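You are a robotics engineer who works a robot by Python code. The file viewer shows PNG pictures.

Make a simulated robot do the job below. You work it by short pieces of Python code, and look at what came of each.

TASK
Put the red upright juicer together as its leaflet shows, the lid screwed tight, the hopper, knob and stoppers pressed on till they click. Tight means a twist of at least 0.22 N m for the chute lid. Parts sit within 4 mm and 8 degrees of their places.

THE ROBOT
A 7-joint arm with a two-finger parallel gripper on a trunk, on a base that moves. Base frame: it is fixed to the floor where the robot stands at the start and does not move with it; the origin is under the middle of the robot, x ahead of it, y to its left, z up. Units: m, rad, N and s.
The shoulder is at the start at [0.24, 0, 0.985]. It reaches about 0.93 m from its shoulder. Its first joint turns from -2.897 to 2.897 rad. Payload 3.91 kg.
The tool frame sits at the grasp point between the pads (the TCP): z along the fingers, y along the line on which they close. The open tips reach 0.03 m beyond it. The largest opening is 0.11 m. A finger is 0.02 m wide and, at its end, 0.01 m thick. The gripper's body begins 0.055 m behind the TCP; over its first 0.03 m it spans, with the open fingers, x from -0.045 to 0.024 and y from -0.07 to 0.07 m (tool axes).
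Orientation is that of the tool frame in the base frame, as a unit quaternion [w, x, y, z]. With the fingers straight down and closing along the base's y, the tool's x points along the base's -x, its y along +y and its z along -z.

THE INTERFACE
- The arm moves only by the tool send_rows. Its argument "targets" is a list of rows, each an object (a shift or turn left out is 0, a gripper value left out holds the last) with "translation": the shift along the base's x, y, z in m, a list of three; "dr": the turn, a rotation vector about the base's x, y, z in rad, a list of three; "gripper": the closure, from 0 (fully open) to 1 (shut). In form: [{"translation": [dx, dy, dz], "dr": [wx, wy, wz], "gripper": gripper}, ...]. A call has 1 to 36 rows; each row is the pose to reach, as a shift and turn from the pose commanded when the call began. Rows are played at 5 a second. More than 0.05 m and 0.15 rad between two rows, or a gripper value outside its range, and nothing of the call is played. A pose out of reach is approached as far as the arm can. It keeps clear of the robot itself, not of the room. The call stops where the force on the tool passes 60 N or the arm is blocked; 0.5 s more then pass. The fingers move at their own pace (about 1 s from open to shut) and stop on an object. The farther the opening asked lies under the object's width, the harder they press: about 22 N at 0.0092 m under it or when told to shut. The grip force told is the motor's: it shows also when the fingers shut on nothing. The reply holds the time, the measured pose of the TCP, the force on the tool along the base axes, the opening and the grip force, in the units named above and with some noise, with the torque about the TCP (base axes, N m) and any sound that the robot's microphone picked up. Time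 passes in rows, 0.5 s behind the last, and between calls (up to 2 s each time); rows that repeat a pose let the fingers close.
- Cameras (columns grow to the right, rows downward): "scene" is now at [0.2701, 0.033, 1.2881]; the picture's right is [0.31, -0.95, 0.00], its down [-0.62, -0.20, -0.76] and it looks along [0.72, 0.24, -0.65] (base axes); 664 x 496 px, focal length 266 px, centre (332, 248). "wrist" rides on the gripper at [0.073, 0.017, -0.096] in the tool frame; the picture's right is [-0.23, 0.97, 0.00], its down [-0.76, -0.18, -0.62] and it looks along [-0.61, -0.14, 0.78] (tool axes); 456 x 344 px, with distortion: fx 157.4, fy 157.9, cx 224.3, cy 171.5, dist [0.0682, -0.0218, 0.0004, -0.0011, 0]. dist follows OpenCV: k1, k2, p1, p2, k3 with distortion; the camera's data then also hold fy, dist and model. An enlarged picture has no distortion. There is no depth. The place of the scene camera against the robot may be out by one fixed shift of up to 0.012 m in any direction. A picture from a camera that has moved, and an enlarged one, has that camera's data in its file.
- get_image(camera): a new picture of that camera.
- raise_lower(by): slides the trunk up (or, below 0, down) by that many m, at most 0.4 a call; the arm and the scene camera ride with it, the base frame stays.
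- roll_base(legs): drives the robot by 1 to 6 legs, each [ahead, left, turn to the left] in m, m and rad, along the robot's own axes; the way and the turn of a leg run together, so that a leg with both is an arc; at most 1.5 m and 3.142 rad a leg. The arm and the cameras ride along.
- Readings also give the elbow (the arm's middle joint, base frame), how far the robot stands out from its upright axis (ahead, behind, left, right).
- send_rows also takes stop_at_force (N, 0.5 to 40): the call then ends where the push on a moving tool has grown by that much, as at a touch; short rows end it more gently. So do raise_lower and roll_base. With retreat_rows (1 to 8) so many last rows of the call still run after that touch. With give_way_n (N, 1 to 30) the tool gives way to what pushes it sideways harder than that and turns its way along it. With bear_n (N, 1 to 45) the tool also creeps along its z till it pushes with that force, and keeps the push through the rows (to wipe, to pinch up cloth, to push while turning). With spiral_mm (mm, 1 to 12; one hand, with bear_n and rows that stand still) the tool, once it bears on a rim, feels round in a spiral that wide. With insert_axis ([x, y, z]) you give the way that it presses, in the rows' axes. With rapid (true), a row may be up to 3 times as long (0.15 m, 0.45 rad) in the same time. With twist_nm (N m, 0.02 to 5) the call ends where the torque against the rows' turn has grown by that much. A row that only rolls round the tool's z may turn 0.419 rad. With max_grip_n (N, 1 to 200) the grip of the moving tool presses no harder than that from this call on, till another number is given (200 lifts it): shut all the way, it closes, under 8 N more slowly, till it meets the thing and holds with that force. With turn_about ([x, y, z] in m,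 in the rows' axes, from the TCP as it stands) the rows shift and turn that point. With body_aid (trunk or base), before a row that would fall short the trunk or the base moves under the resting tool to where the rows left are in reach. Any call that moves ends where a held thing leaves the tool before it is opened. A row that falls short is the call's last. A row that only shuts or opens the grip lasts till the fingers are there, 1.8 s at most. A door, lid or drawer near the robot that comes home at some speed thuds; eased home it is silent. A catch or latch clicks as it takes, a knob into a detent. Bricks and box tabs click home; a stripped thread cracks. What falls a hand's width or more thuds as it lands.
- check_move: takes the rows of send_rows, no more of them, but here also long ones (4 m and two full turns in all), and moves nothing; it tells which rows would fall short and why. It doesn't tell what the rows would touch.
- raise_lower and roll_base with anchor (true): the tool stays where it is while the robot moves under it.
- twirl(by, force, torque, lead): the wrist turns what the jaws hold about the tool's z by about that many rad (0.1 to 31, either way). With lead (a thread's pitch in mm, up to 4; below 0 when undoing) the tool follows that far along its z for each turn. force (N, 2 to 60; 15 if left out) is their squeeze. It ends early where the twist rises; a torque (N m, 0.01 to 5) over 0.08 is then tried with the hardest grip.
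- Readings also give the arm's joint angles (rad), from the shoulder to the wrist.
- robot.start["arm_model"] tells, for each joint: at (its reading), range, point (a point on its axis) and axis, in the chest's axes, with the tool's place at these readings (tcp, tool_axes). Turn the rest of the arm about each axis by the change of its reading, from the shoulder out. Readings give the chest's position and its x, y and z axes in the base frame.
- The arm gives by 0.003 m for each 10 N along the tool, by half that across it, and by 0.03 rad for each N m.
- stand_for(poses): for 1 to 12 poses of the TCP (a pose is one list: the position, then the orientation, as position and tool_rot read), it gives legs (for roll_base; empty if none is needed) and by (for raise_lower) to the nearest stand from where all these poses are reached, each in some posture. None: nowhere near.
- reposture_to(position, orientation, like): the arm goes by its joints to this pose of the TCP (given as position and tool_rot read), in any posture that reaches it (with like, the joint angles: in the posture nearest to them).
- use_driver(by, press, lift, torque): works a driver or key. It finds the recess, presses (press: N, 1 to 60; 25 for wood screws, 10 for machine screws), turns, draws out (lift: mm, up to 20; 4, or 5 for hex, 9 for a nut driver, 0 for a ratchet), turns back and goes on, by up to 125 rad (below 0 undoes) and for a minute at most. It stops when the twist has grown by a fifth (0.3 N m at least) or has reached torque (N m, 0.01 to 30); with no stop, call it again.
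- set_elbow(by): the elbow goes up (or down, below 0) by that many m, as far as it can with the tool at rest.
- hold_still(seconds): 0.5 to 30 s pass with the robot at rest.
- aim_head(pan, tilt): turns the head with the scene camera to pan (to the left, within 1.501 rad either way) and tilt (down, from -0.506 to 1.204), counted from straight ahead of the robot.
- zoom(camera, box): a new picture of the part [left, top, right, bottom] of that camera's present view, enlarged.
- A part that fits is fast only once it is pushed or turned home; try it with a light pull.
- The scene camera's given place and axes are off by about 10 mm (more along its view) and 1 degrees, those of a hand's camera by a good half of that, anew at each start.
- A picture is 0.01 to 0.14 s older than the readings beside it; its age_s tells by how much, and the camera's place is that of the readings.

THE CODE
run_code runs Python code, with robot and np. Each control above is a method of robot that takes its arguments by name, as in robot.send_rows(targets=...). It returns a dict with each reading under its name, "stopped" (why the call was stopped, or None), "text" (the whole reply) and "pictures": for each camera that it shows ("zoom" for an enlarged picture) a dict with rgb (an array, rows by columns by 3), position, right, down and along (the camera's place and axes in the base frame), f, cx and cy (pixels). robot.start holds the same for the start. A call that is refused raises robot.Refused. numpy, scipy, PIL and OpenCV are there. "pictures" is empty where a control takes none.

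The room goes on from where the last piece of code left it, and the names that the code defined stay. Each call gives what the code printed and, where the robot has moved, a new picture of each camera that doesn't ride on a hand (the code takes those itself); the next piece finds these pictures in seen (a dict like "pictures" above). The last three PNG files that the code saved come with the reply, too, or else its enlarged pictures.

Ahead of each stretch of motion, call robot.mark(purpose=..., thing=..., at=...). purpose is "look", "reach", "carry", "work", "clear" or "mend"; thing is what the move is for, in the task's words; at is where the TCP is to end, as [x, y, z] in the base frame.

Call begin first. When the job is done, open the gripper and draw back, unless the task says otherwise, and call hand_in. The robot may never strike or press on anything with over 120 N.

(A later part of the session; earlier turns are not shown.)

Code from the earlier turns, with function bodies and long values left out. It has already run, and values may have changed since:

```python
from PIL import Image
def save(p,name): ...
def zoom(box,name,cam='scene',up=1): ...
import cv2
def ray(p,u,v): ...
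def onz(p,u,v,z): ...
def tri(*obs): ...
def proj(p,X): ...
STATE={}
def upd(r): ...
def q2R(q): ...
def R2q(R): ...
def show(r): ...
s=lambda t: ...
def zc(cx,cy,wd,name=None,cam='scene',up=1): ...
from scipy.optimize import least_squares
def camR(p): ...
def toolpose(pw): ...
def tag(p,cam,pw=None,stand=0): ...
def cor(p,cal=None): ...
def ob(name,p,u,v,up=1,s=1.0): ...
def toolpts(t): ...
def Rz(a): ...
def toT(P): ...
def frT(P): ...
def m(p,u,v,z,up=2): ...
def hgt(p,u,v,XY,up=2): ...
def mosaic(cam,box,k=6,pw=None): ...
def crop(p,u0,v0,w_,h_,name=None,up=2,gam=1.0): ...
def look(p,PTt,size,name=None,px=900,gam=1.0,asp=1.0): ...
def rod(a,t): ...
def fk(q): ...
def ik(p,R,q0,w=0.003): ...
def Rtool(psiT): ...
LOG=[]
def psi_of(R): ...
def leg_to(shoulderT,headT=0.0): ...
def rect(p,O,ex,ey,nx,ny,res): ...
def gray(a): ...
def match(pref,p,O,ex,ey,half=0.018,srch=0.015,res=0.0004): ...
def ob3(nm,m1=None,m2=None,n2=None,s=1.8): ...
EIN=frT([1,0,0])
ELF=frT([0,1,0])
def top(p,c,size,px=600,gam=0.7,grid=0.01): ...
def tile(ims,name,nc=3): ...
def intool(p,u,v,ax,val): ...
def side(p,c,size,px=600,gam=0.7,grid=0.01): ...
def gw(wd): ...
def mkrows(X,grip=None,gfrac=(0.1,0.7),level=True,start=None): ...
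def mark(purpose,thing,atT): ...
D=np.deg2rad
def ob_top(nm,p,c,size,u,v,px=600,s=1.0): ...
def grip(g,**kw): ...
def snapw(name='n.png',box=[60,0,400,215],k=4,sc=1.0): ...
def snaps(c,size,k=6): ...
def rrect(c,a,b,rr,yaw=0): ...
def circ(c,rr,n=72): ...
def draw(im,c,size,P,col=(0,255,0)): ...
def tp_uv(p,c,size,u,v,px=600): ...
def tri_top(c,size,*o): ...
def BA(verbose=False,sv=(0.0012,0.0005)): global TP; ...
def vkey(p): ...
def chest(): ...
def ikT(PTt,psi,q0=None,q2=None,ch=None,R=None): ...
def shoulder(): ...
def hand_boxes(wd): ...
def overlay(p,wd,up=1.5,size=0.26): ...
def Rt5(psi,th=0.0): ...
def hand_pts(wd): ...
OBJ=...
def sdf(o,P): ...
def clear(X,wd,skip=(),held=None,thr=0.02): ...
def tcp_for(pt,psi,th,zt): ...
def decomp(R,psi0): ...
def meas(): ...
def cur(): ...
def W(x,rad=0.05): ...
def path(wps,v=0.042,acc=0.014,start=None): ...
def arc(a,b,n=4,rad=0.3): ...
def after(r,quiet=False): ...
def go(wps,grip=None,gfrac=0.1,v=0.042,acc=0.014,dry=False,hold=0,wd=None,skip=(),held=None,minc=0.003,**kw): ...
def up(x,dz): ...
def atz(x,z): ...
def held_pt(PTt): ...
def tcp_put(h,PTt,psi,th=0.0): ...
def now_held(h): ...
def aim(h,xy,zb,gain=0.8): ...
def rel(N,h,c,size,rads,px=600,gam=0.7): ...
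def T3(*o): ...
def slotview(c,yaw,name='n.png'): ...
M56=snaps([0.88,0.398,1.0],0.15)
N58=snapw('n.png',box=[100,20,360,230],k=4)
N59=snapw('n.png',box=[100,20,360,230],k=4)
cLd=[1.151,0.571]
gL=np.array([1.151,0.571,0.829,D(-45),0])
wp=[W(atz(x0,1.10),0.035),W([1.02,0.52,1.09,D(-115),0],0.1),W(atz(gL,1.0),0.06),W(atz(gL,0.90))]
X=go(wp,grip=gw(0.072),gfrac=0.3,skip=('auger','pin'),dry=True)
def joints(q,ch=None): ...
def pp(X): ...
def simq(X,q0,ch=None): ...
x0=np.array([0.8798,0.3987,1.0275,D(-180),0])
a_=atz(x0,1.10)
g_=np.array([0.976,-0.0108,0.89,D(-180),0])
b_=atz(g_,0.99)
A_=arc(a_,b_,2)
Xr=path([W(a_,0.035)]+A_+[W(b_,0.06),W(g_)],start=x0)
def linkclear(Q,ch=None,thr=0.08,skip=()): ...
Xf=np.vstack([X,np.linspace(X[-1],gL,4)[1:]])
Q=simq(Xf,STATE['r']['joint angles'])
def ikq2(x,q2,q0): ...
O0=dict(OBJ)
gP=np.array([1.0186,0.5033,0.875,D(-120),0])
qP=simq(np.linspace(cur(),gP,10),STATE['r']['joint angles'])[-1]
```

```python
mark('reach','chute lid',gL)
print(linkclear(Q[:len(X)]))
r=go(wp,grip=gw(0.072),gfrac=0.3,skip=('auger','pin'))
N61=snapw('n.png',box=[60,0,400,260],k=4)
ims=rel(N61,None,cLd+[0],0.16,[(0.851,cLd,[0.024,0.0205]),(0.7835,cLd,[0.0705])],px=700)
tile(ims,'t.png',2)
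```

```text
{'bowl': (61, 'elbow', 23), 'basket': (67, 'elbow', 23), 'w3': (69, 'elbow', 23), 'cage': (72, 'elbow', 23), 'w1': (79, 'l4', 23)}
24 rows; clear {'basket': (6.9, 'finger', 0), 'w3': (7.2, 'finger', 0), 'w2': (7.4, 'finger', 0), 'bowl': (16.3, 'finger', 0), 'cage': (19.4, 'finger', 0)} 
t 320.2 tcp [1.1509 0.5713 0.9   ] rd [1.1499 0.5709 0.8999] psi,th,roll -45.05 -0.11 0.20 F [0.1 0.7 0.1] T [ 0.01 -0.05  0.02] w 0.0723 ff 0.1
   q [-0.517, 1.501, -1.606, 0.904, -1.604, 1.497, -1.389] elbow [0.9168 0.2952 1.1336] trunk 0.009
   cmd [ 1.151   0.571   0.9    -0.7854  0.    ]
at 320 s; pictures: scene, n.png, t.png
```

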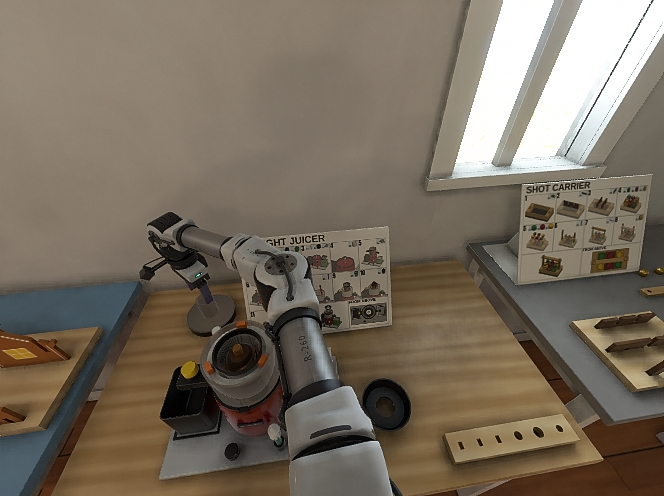

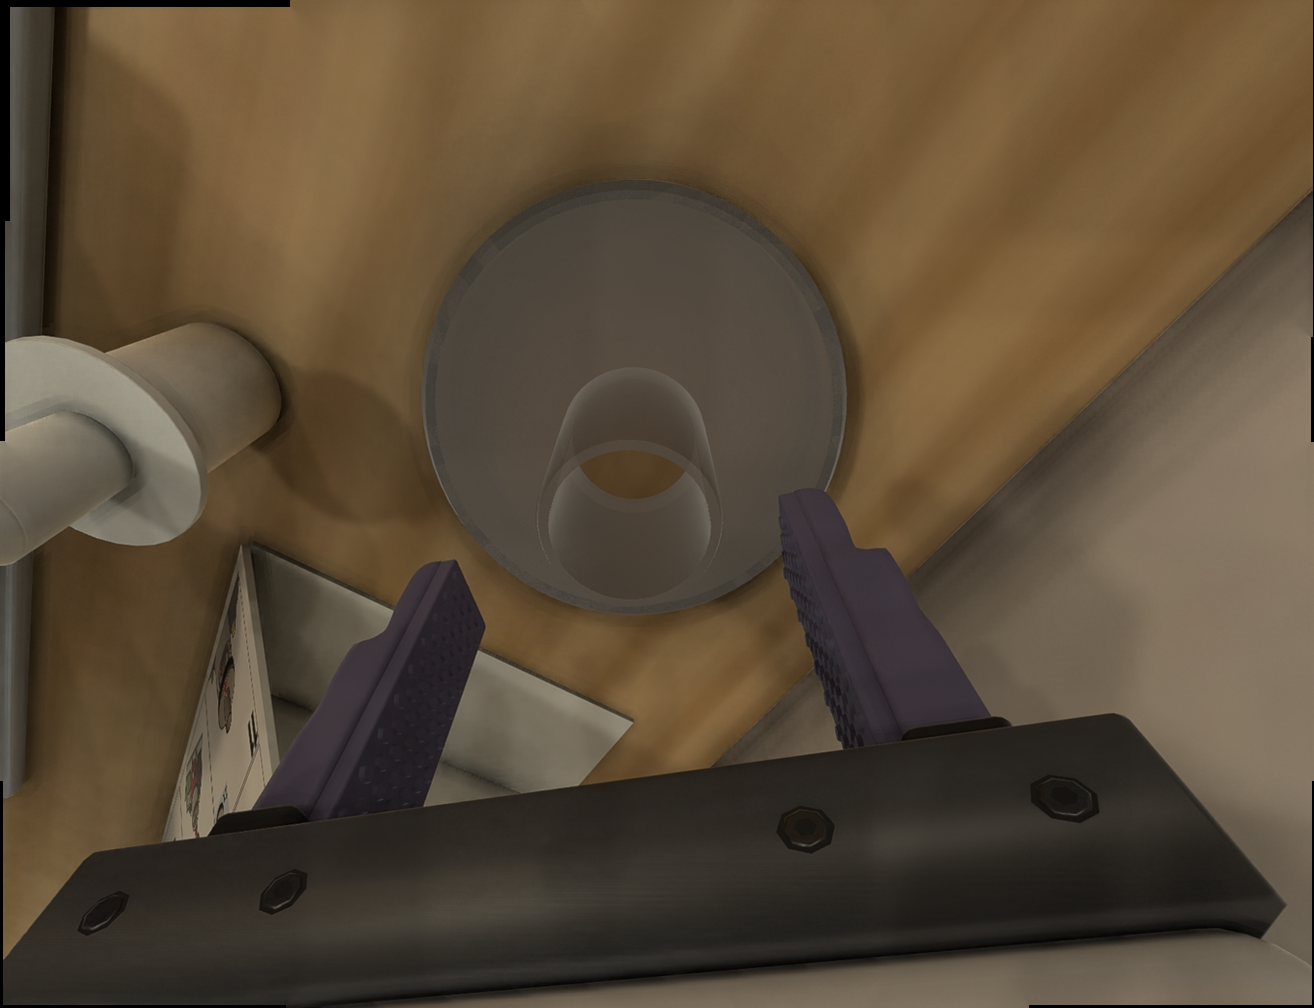

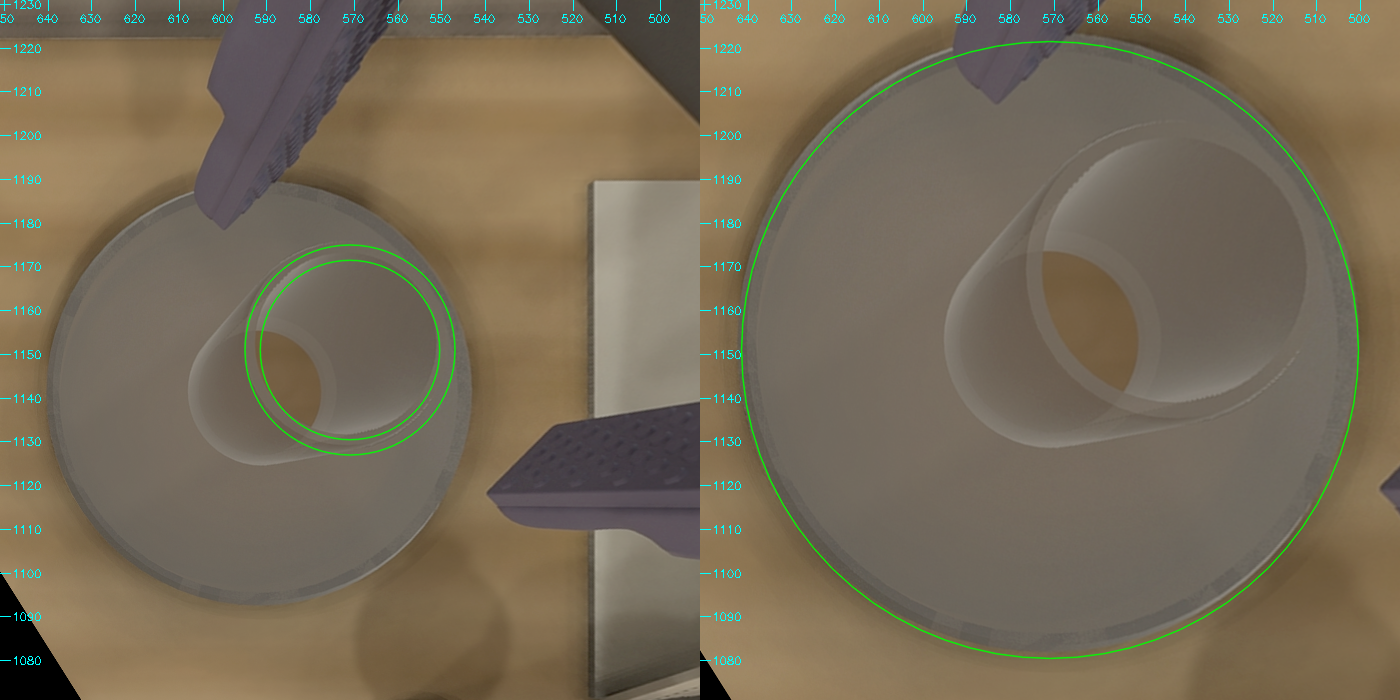

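```python
r=robot.set_elbow(by=0.04); after(r)
STATE['cmd']=None
gL=np.array([1.1524,0.5713,0.831,D(-45),0])
Xd=np.linspace(meas(),gL,5); Q=simq(Xd,STATE['r']['joint angles']); print(linkclear(Q))
r=go([W(atz(gL,0.87),0.01),W(gL)],v=0.02,acc=0.007,skip=('chute',))
N62=snapw(None,box=[100,20,360,230],k=4)
cLd=[1.1524,0.5713]
ims=rel(N62,None,cLd+[0],0.16,[(0.851,cLd,[0.024,0.0205]),(0.7835,cLd,[0.0705])],px=700)
tile(ims,'t.png',2)
```

```text
t 321.5 tcp [1.1508 0.5713 0.9002] rd [1.1499 0.5709 0.9001] psi,th,roll -45.04 -0.12 0.16 F [-1.  -0.9  1.1] T [0.02 0.06 0.  ] w 0.0723 ff 0.2
   q [-0.517, 1.51, -1.621, 0.902, -1.587, 1.491, -1.389] elbow [0.9159 0.2976 1.1341] trunk 0.009
{'bowl': (26, 'elbow', 4), 'basket': (33, 'elbow', 4), 'w3': (36, 'elbow', 4), 'cage': (38, 'elbow', 4), 'w1': (39, 'l4', 4), 'auger': (51, 'elbow', 4), 'pin': (54, 'elbow', 4), 'sockR': (61, 'elbow', 4), 'chute': (63, 'wrist', 4), 'leaflet': (64, 'fore', 4)}
7 rows; clear {'lid': (12.0, 'finger', 6)} 
t 323.3 tcp [1.154  0.5696 0.8297] rd [1.1547 0.5691 0.8304] psi,th,roll -45.03 0.18 -0.28 F [ 0.1 -0.2  0. ] T [ 0.01 -0.01  0.  ] w 0.0723 ff 0.0
   q [-0.567, 1.415, -1.663, 0.791, -1.621, 1.401, -1.442] elbow [0.9099 0.3128 1.0943] trunk 0.009
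   cmd [ 1.1524  0.5713  0.831  -0.7854  0.    ]
at 323 s; pictures: scene, t.png
```

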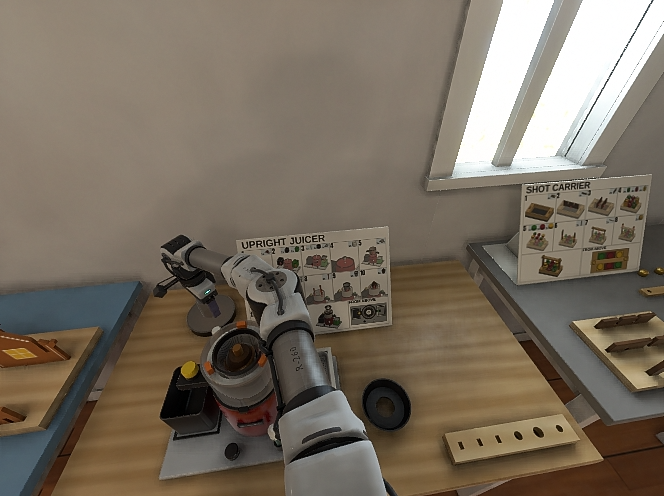

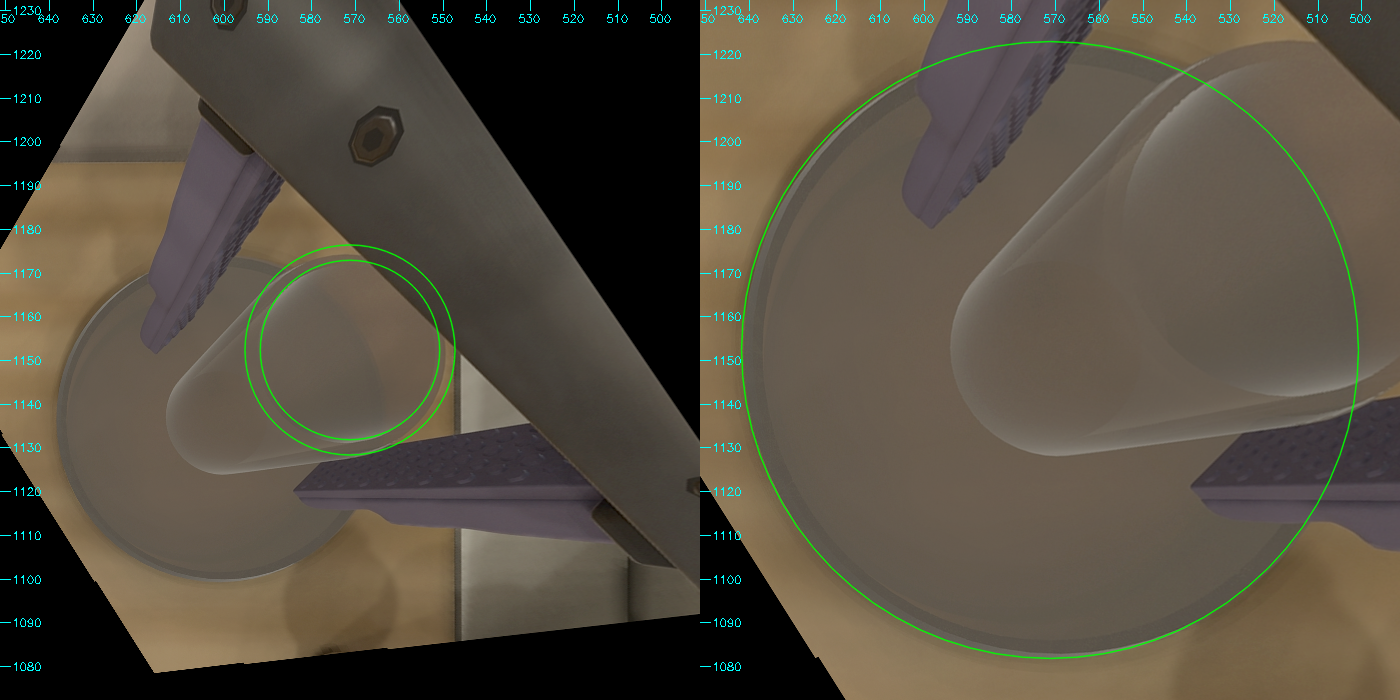

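```python
r=grip(gw(0.036))
N63=snapw('n.png',box=[100,20,360,230],k=4)
def fitcirc(p,c,z,R0,dr=0.004,sign=0,angs=None,show=None,size=None,gam=0.7):
    """fit a circle to the strongest radial edge near R0 in the top view at height z"""
    size=size or 2*(R0+0.012); px=int(size/0.00015); cc=[c[0],c[1],z]; res=size/px
    im=rect(p,frT(cc),-ELF,-EIN,px,px,res).astype(np.float32); g=cv2.GaussianBlur(im,(0,0),1.5); P=[];Wt=[]
    rs=np.arange(R0-dr,R0+dr,0.0001)
    for t in D(np.arange(0,360,3) if angs is None else np.array(angs)):
        uu=((px-1)/2-rs*np.sin(t)/res).astype(np.float32); vv=((px-1)/2-rs*np.cos(t)/res).astype(np.float32)
        s=cv2.remap(g,uu[None],vv[None],cv2.INTER_LINEAR)[0]
        if s.sum(1).min()<3: continue
        d=np.gradient(s,axis=0); e=np.linalg.norm(d,axis=1) if sign==0 else sign*d[:,0] if abs(sign)==1 else (d[:,0]-d[:,2])*np.sign(sign)
        j=e.argmax()
        if 1<j<len(rs)-2: P.append([c[0]+rs[j]*np.cos(t),c[1]+rs[j]*np.sin(t)]); Wt.append(e[j])
    P=np.array(P); s=least_squares(lambda x:np.hypot(P[:,0]-x[0],P[:,1]-x[1])-x[2],[c[0],c[1],R0],loss='cauchy',f_scale=0.0002)
    if show is not None:
        o=top(p,cc,size,px=700,gam=gam); draw(o,cc,size,circ([s.x[0],s.x[1],0],s.x[2]))
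        for a in P: cv2.circle(o,(int(round(349.5-(a[1]-c[1])/size*700)),int(round(349.5-(a[0]-c[0])/size*700))),1,(255,0,0),-1)
        show.append(o)
    return s.x,int((np.abs(s.fun)<0.0004).sum()),len(P)
ims=[]
print(fitcirc(N63,[1.1525,0.5705],0.7835,0.0705,sign=2,show=ims))
print(fitcirc(N61,[1.1525,0.5705],0.7835,0.0705,sign=2,show=ims))
tile(ims,'t.png',2)
```

```text
t 324.3 tcp [1.1538 0.5697 0.8296] rd [1.1546 0.5692 0.8303] psi,th,roll -45.01 0.17 -0.23 F [-0.9 -1.   0.6] T [ 0.04 -0.03 -0.02] w 0.0473 ff 21.8
   q [-0.565, 1.415, -1.663, 0.792, -1.621, 1.401, -1.44] elbow [0.9105 0.3141 1.0962] trunk 0.009
   >> mean force: [0.1, -0.23, -0.1]
(array([1.1524, 0.5712, 0.0705]), 83, 118)
(array([1.1529, 0.5715, 0.0709]), 112, 120)
at 324 s; pictures: scene, n.png, t.png
```

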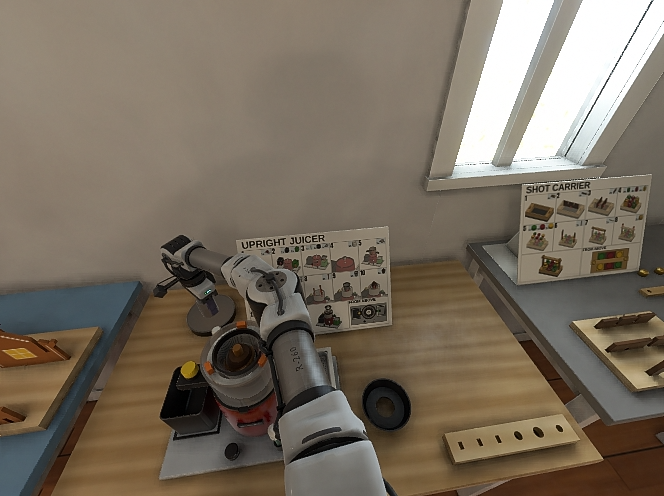

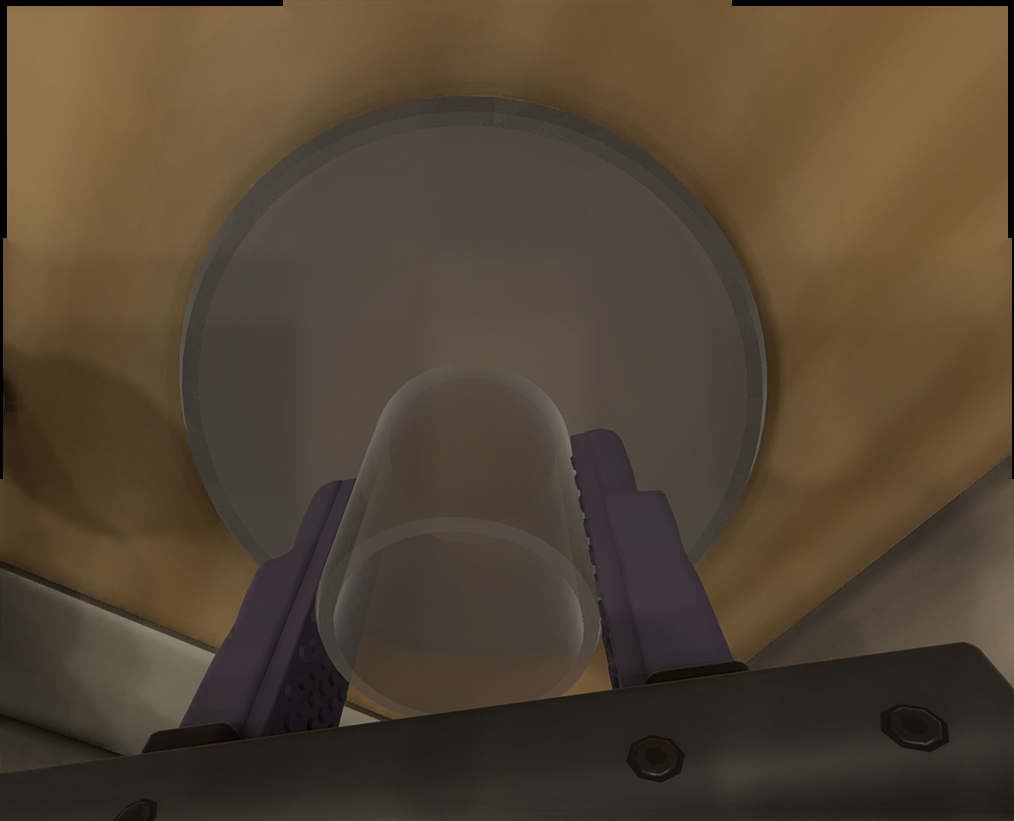

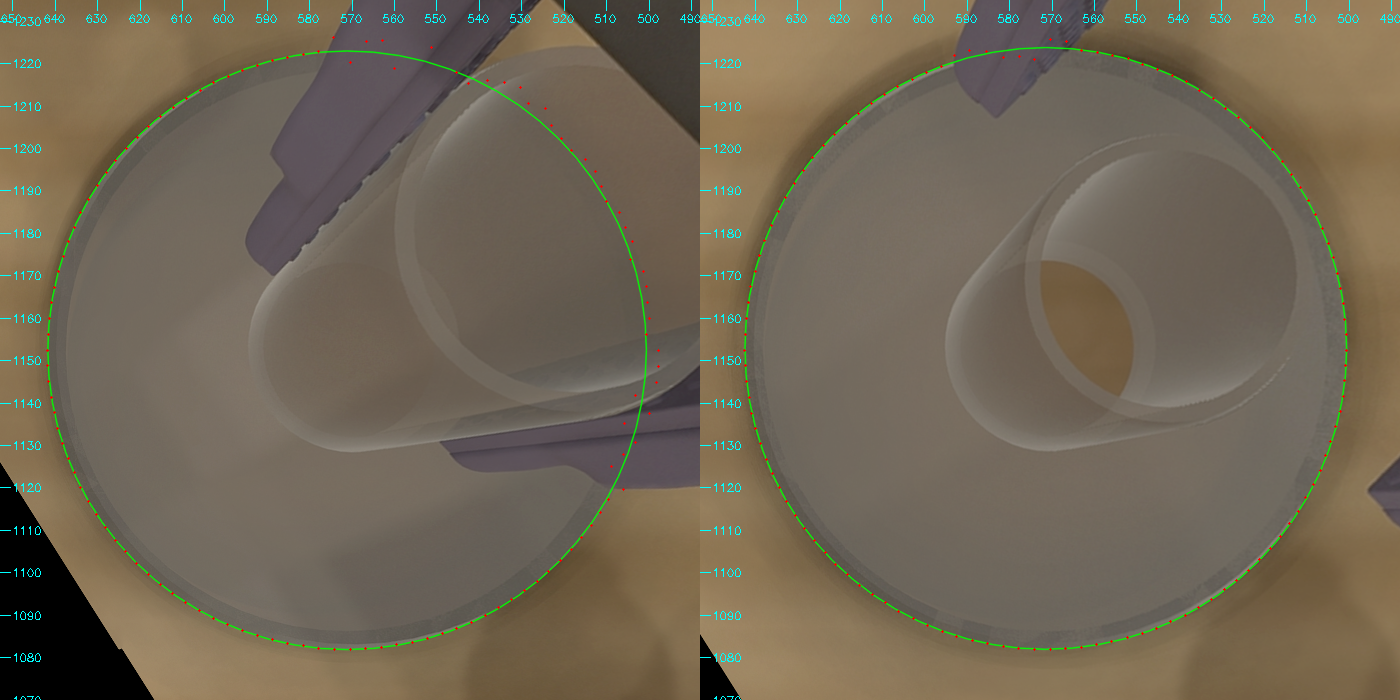

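```python
hl=held_pt([1.1524,0.5712,0.7594]); print(hl)
OBJ.pop('lid',None); OBJ.pop('chute',None)
heldl=np.vstack([circ([hl[0],hl[1],hl[2]-h_],r_,60) for h_,r_ in ((0,0.0705),(0,0.067),(0.024,0.0705))])
BC=[0.8800,0.3995]
pl_=tcp_put(hl,[BC[0],BC[1],1.0135],D(72)); print(pl_)
x0=cur()
wp=[W(atz(x0,0.99),0.07),W([1.06,0.53,1.11,D(0),0],0.1),W(atz(pl_,1.135),0.025),W(pl_)]
X=go(wp,held=heldl,acc=0.009,v=0.04,dry=True); Q=simq(X,STATE['r']['joint angles']); print(linkclear(Q),np.round(Q[-1],2)); print(np.round(X[::2],3))
```

```text
[0.0023 0.0004 0.0702]
[0.8811 0.4016 1.0837 1.2566 0.    ]
26 rows; clear {'w3': (7.8, 'held', 25), 'w1': (8.0, 'held', 25), 'w2': (9.2, 'held', 25), 'bowl': (9.5, 'held', 25), 'table': (10.1, 'held', 0)} 
{'bowl': (31, 'elbow', 0), 'basket': (38, 'elbow', 0), 'w3': (41, 'elbow', 0), 'cage': (43, 'elbow', 0), 'w1': (45, 'l4', 0), 'auger': (56, 'elbow', 0), 'pin': (58, 'elbow', 0), 'sockR': (66, 'elbow', 0), 'leaflet': (67, 'fore', 0)} [ 0.16  1.58 -1.19  2.22 -1.32  1.87 -2.75]
[[ 1.152  0.571  0.84  -0.785  0.   ]
 [ 1.152  0.571  0.883 -0.785  0.   ]
 [ 1.151  0.571  0.956 -0.77   0.   ]
 [ 1.129  0.561  1.021 -0.583  0.   ]
 [ 1.099  0.548  1.059 -0.334  0.   ]
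 [ 1.069  0.533  1.093 -0.086  0.   ]
 [ 1.037  0.513  1.112  0.163  0.   ]
 [ 1.001  0.488  1.118  0.411  0.   ]
 [ 0.966  0.463  1.123  0.66   0.   ]
 [ 0.931  0.437  1.128  0.909  0.   ]
 [ 0.897  0.413  1.133  1.144  0.   ]
 [ 0.881  0.402  1.109  1.257  0.   ]
 [ 0.881  0.402  1.086  1.257  0.   ]]
at 324 s; pictures: scene
```

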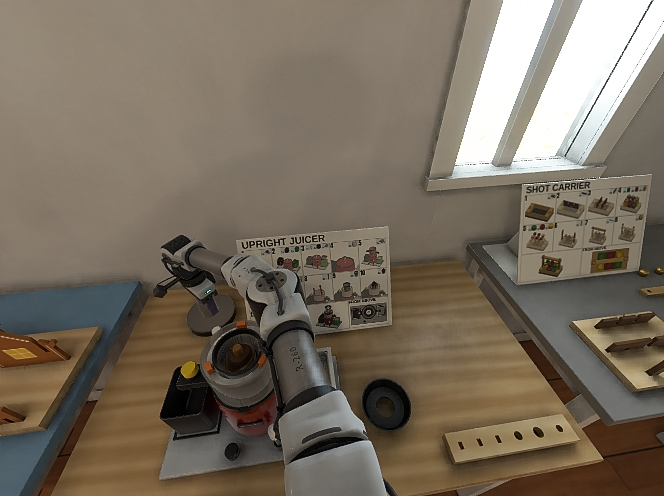

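```python
mark('carry','chute lid onto the bowl',atz(pl_,1.07))
r=go(wp,held=heldl,acc=0.009,v=0.04)
N64=snapw('n.png',box=[100,20,360,230],k=4)
M64=snaps([0.88,0.398,1.03],0.2); Image.fromarray(M64['rgb']).save('s.png')
f_=now_held(hl); print(f_)
ims=rel(N64,None,BC+[0],0.17,[(f_[2]+0.0241,f_,[0.0705]),(1.0045,BC,[0.0615,0.0657])],px=680)
ims+=rel(M64,None,BC+[0],0.17,[(f_[2]+0.0241,f_,[0.0705]),(f_[2],f_,[0.0705])],px=680)
tile(ims,'t.png',2)
```

```text
26 rows; clear {'w3': (7.8, 'held', 25), 'w1': (8.0, 'held', 25), 'w2': (9.2, 'held', 25), 'bowl': (9.5, 'held', 25), 'table': (10.1, 'held', 0)} 
t 329.9 tcp [0.8814 0.4009 1.0831] rd [0.8812 0.4009 1.0829] psi,th,roll 71.83 0.12 -0.17 F [-0.9 -0.1 -1.7] T [ 0.01 -0.01  0.01] w 0.0473 ff 21.8
   q [0.206, 1.703, -1.251, 2.227, -1.272, 1.737, -2.786] elbow [0.8602 0.0467 1.2153] trunk 0.009
   cmd [0.8811 0.4016 1.0837 1.2566 0.    ]
[0.8805 0.3989 1.0129]
at 330 s; pictures: scene, n.png, s.png, t.png
```

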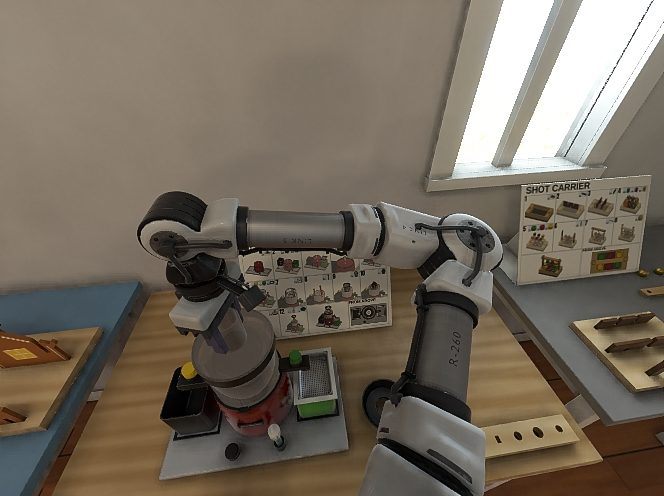

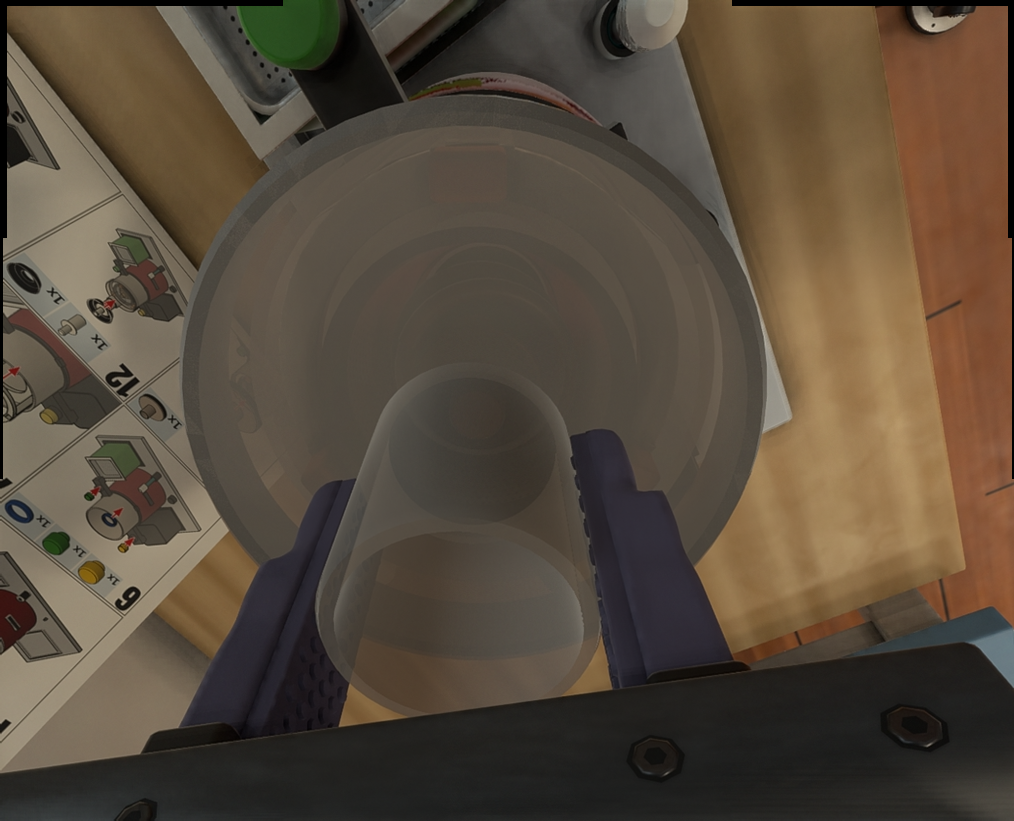

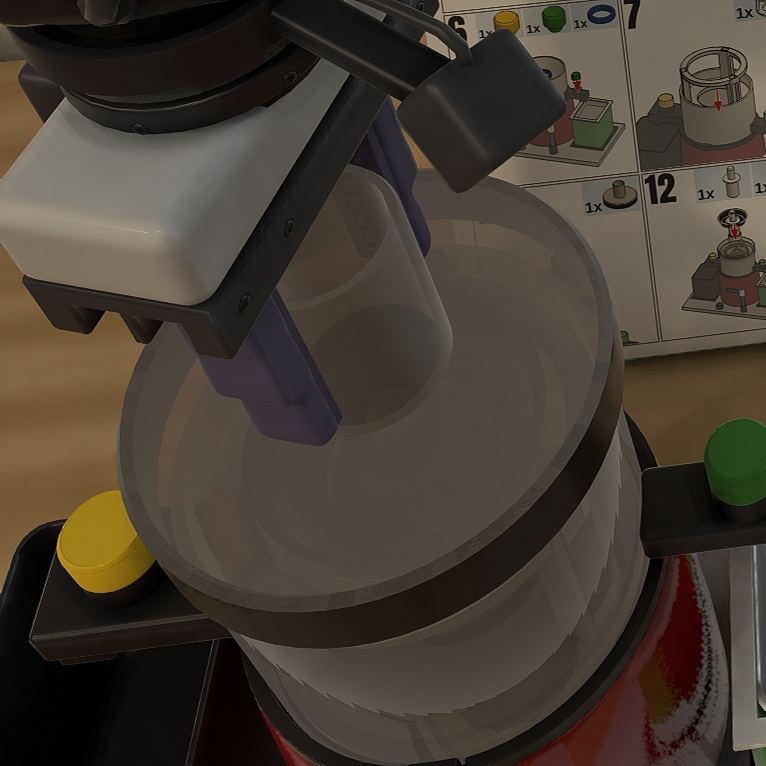

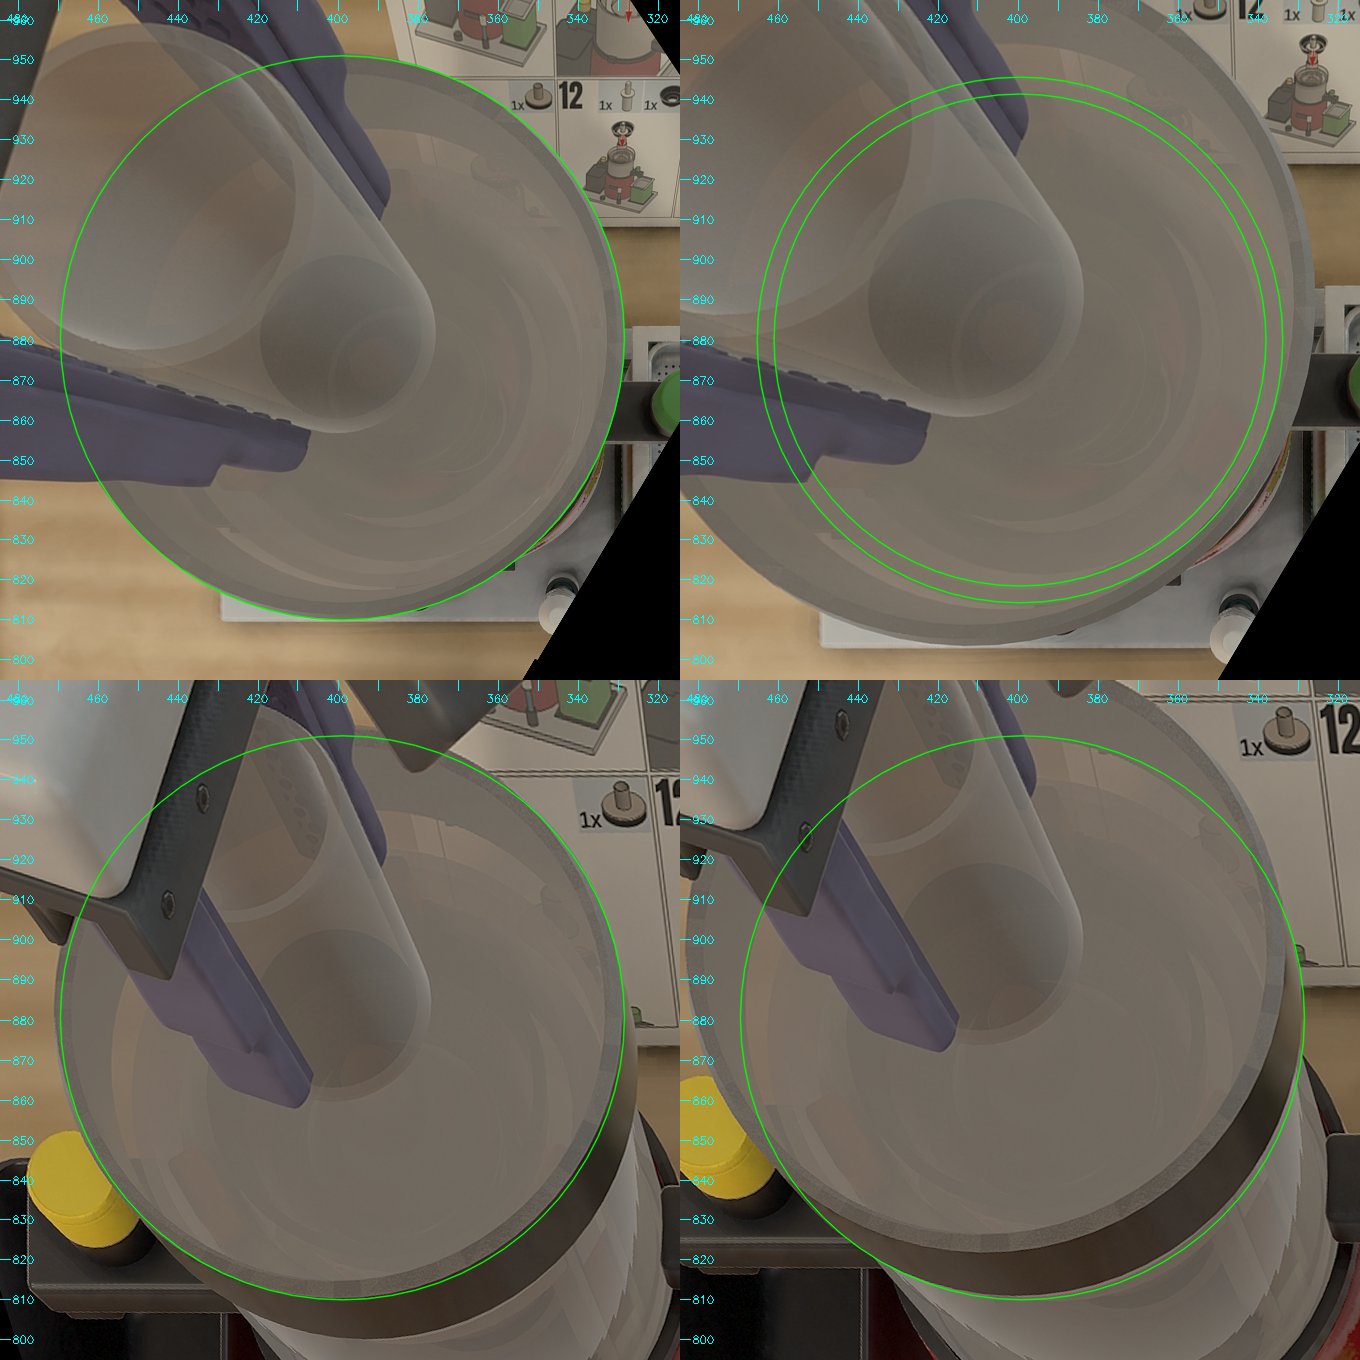

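```python
ims=[]
print('bowl scene',fitcirc(M56,BC,1.0045,0.0657,dr=0.003,angs=np.arange(-50,130,2),show=ims))
print('lid top scene',fitcirc(M64,f_,f_[2]+0.0241,0.0705,dr=0.003,show=ims))
print('lid bottom scene',fitcirc(M64,f_,f_[2],0.0705,dr=0.003,angs=np.arange(125,280,2),show=ims))
print('bowl wrist',fitcirc(N58,BC,1.0045,0.0657,dr=0.002,angs=np.arange(50,310,2)))
print('bowl wrist',fitcirc(N59,BC,1.0045,0.0657,dr=0.002,angs=np.arange(50,310,2)))
print(toT(cor(M56)['position']),toT(cor(M64)['position']))
c=BC+[1.0045]; im=top(N64,c,0.165,px=700,gam=1.0)
g=im.astype(np.float32); hp=g-cv2.GaussianBlur(g,(0,0),12); im=(128+hp*14).clip(0,255).astype(np.uint8)
draw(im,c,0.165,circ(c,0.0657)); ims.append(im)
tile(ims,'t.png',2)
```

```text
bowl scene (array([0.8806, 0.4006, 0.066 ]), 71, 86)
lid top scene (array([0.8815, 0.4   , 0.071 ]), 72, 115)
lid bottom scene (array([0.8824, 0.4004, 0.0713]), 70, 77)
bowl wrist (array([0.8793, 0.3989, 0.066 ]), 102, 122)
bowl wrist (array([0.88  , 0.3997, 0.0657]), 92, 122)
[0.605  0.2517 1.4706] [0.6051 0.2517 1.4701]
at 330 s; pictures: t.png
```

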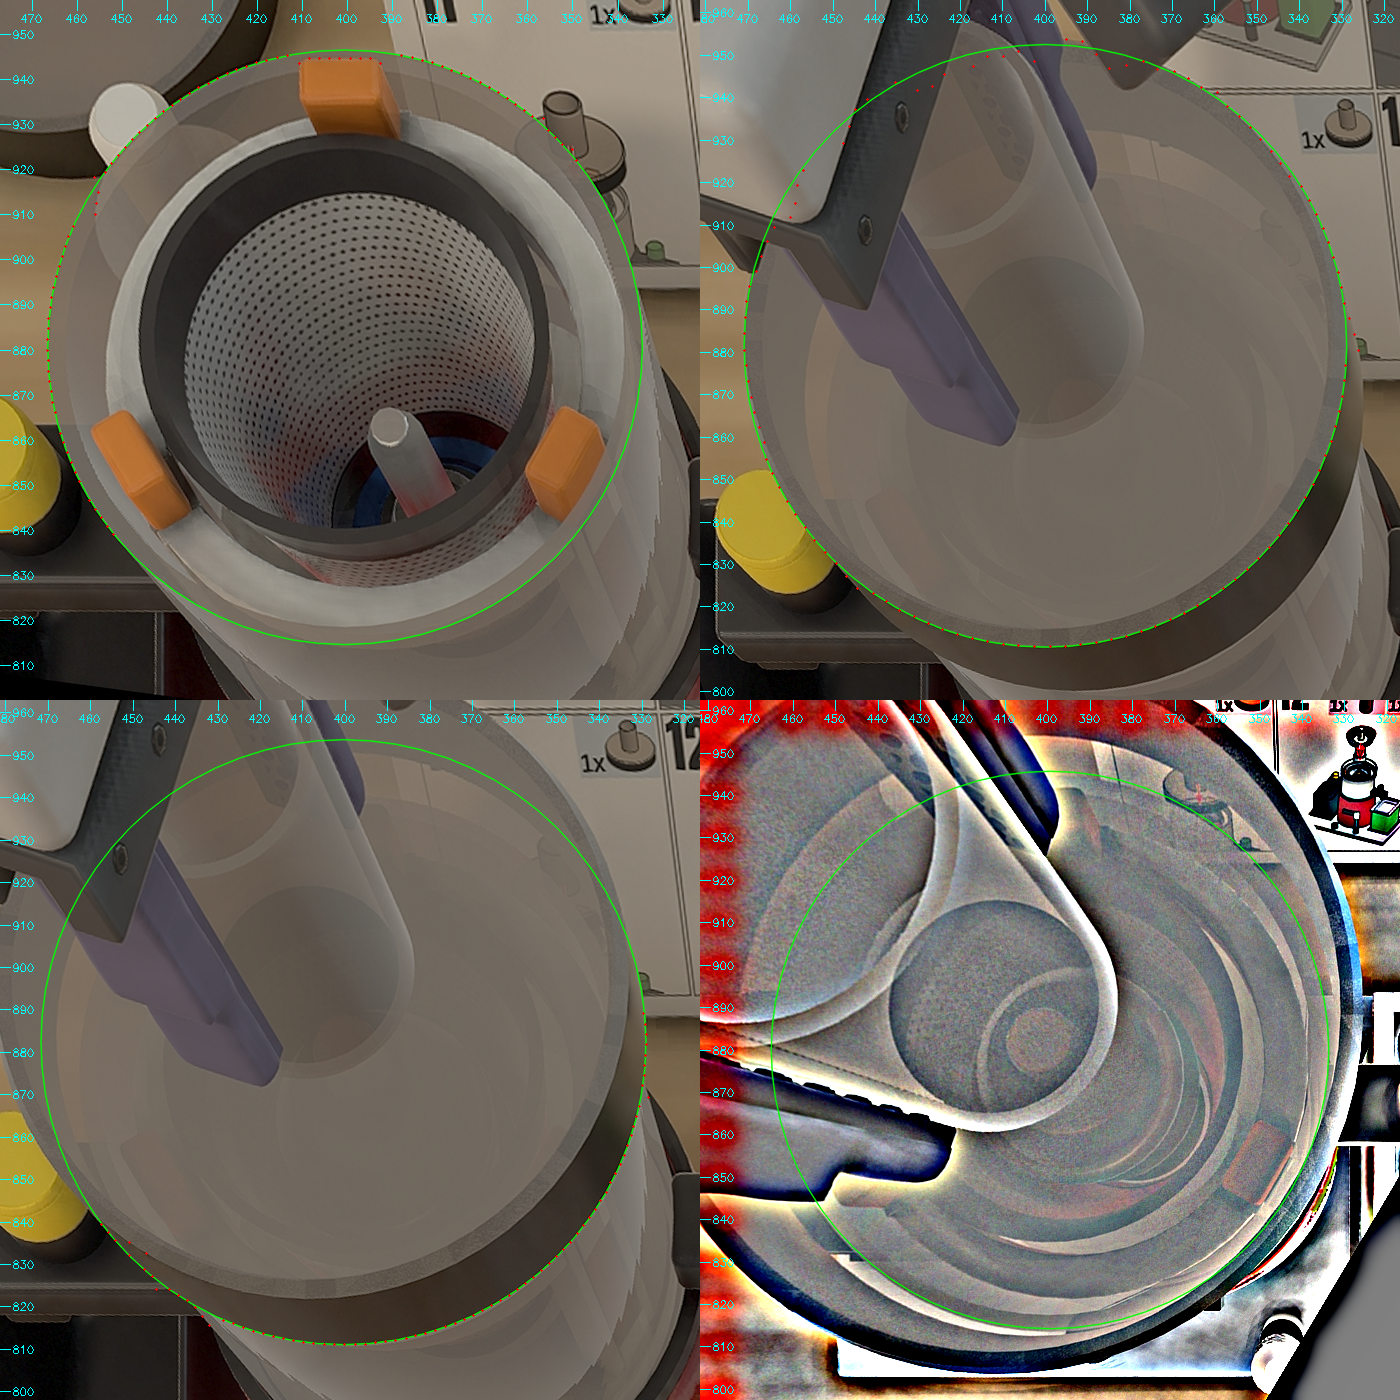

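```python
x=cur()+[-0.0008,0.0006,-0.004,0,0]
r=go([W(x,0.001),W(atz(x,1.056))],v=0.0025,acc=0.0015,skip=('bowl','w1','w2','w3','pin','cage','basket','auger'),stop_at_force=4)
N65=snapw('n.png',box=[100,20,360,230],k=4)
M65=snaps([0.88,0.398,1.03],0.2); Image.fromarray(M65['rgb']).save('s.png')
f_=now_held(hl); print(f_)
print('lid top scene',fitcirc(M65,f_,f_[2]+0.0241,0.0705,dr=0.003))
print('lid top wrist',fitcirc(N65,f_,f_[2]+0.0241,0.0705,dr=0.003))
```

```text
13 rows; clear {} 
t 332.0 tcp [0.8819 0.4023 1.0695] rd [0.8809 0.4017 1.0699] psi,th,roll 71.83 0.34 -0.06 F [ 0.   0.  -2.9] T [ 0.1  -0.    0.05] w 0.0473 ff 22.2
   q [0.209, 1.684, -1.281, 2.243, -1.304, 1.719, -2.782] elbow [0.8612 0.0458 1.2094] trunk 0.008
   >> stopped in row 8: the force on the tool changed by as much as was asked; the commanded pose now lies on the row's line, as far along as the tool got
   cmd [0.8803 0.4022 1.0695 1.2566 0.    ]
[0.8811 0.4006 0.9993]
lid top scene (array([0.8804, 0.3999, 0.071 ]), 70, 112)
lid top wrist (array([0.8811, 0.4004, 0.0705]), 58, 115)
at 332 s; pictures: scene, n.png, s.png
```

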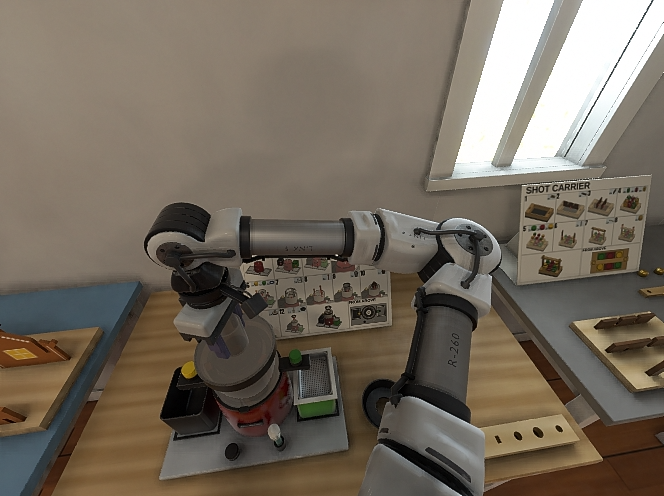

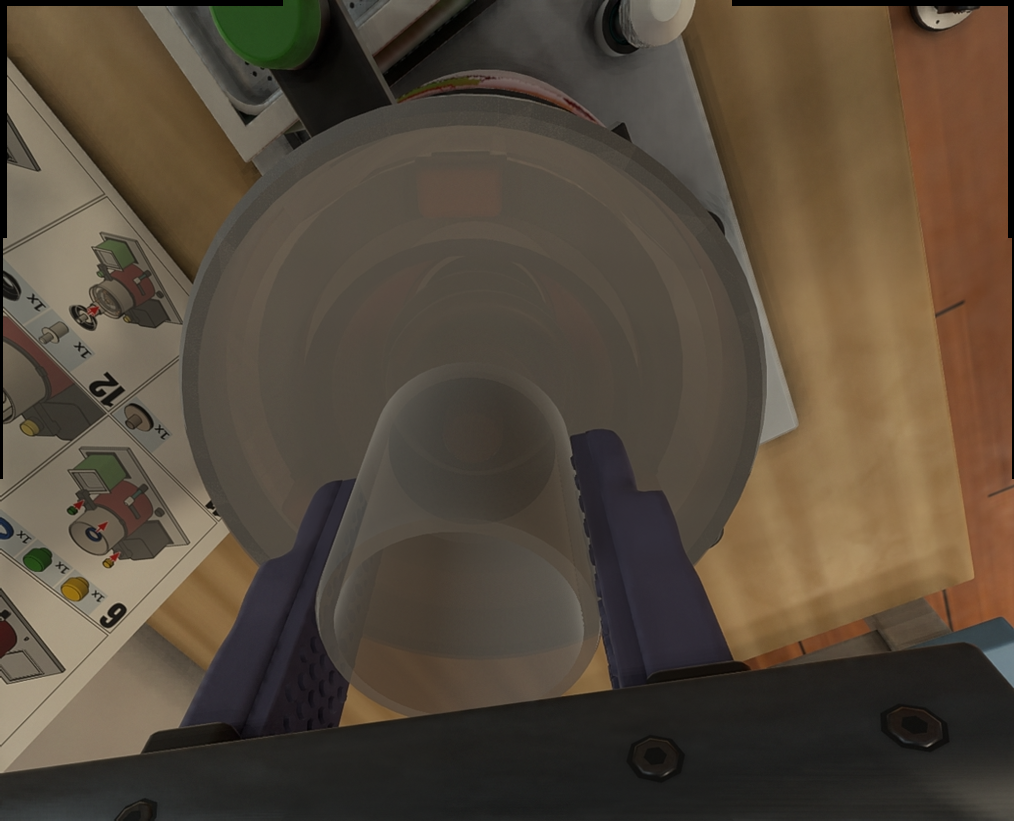

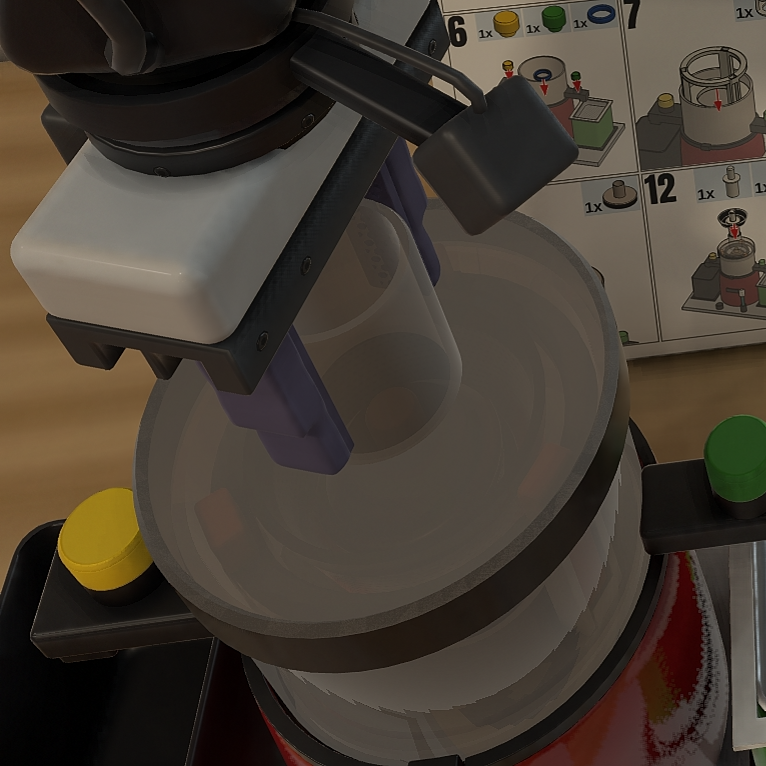

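```python
def screw(steps,twist,bear=5):
    off=STATE['R']@np.array([0.0021,0.0001,0.0]); ang=np.cumsum(steps)
    rows=[{'translation':[0,0,0],'dr':[0,0,-float(a)]} for a in ang]
    ps0=meas()[3]
    kw=dict(bear_n=bear) if bear else {}
    r=robot.send_rows(targets=rows,turn_about=[float(a) for a in off],twist_nm=twist,**kw)
    STATE['psi']=ps0-(ang[-1] if r['stopped'] is None else ang[-1]/2); after(r); STATE['psi']=meas()[3]; STATE['cmd']=None
    print('lid bottom',now_held(hl)); return r
mark('work','chute lid',[0.8800,0.3995,1.064])
r=screw([0.06,0.11]+[0.145]*10,0.18)
M66=snaps([0.88,0.398,1.0],0.24); Image.fromarray(M66['rgb']).save('s.png')
```

```text
t 334.9 tcp [0.8817 0.3991 1.0667] rd [0.8828 0.4009 1.0666] psi,th,roll -21.01 0.33 -0.05 F [0.8 0.6 3.7] T [-0.11 -0.04  0.05] w 0.0473 ff 21.9
   q [0.26, 1.878, -1.375, 2.243, -1.216, 1.532, -1.225] elbow [0.8397 0.0391 1.2764] trunk 0.008
lid bottom [0.88   0.4    0.9965]
at 335 s; pictures: scene, s.png
```

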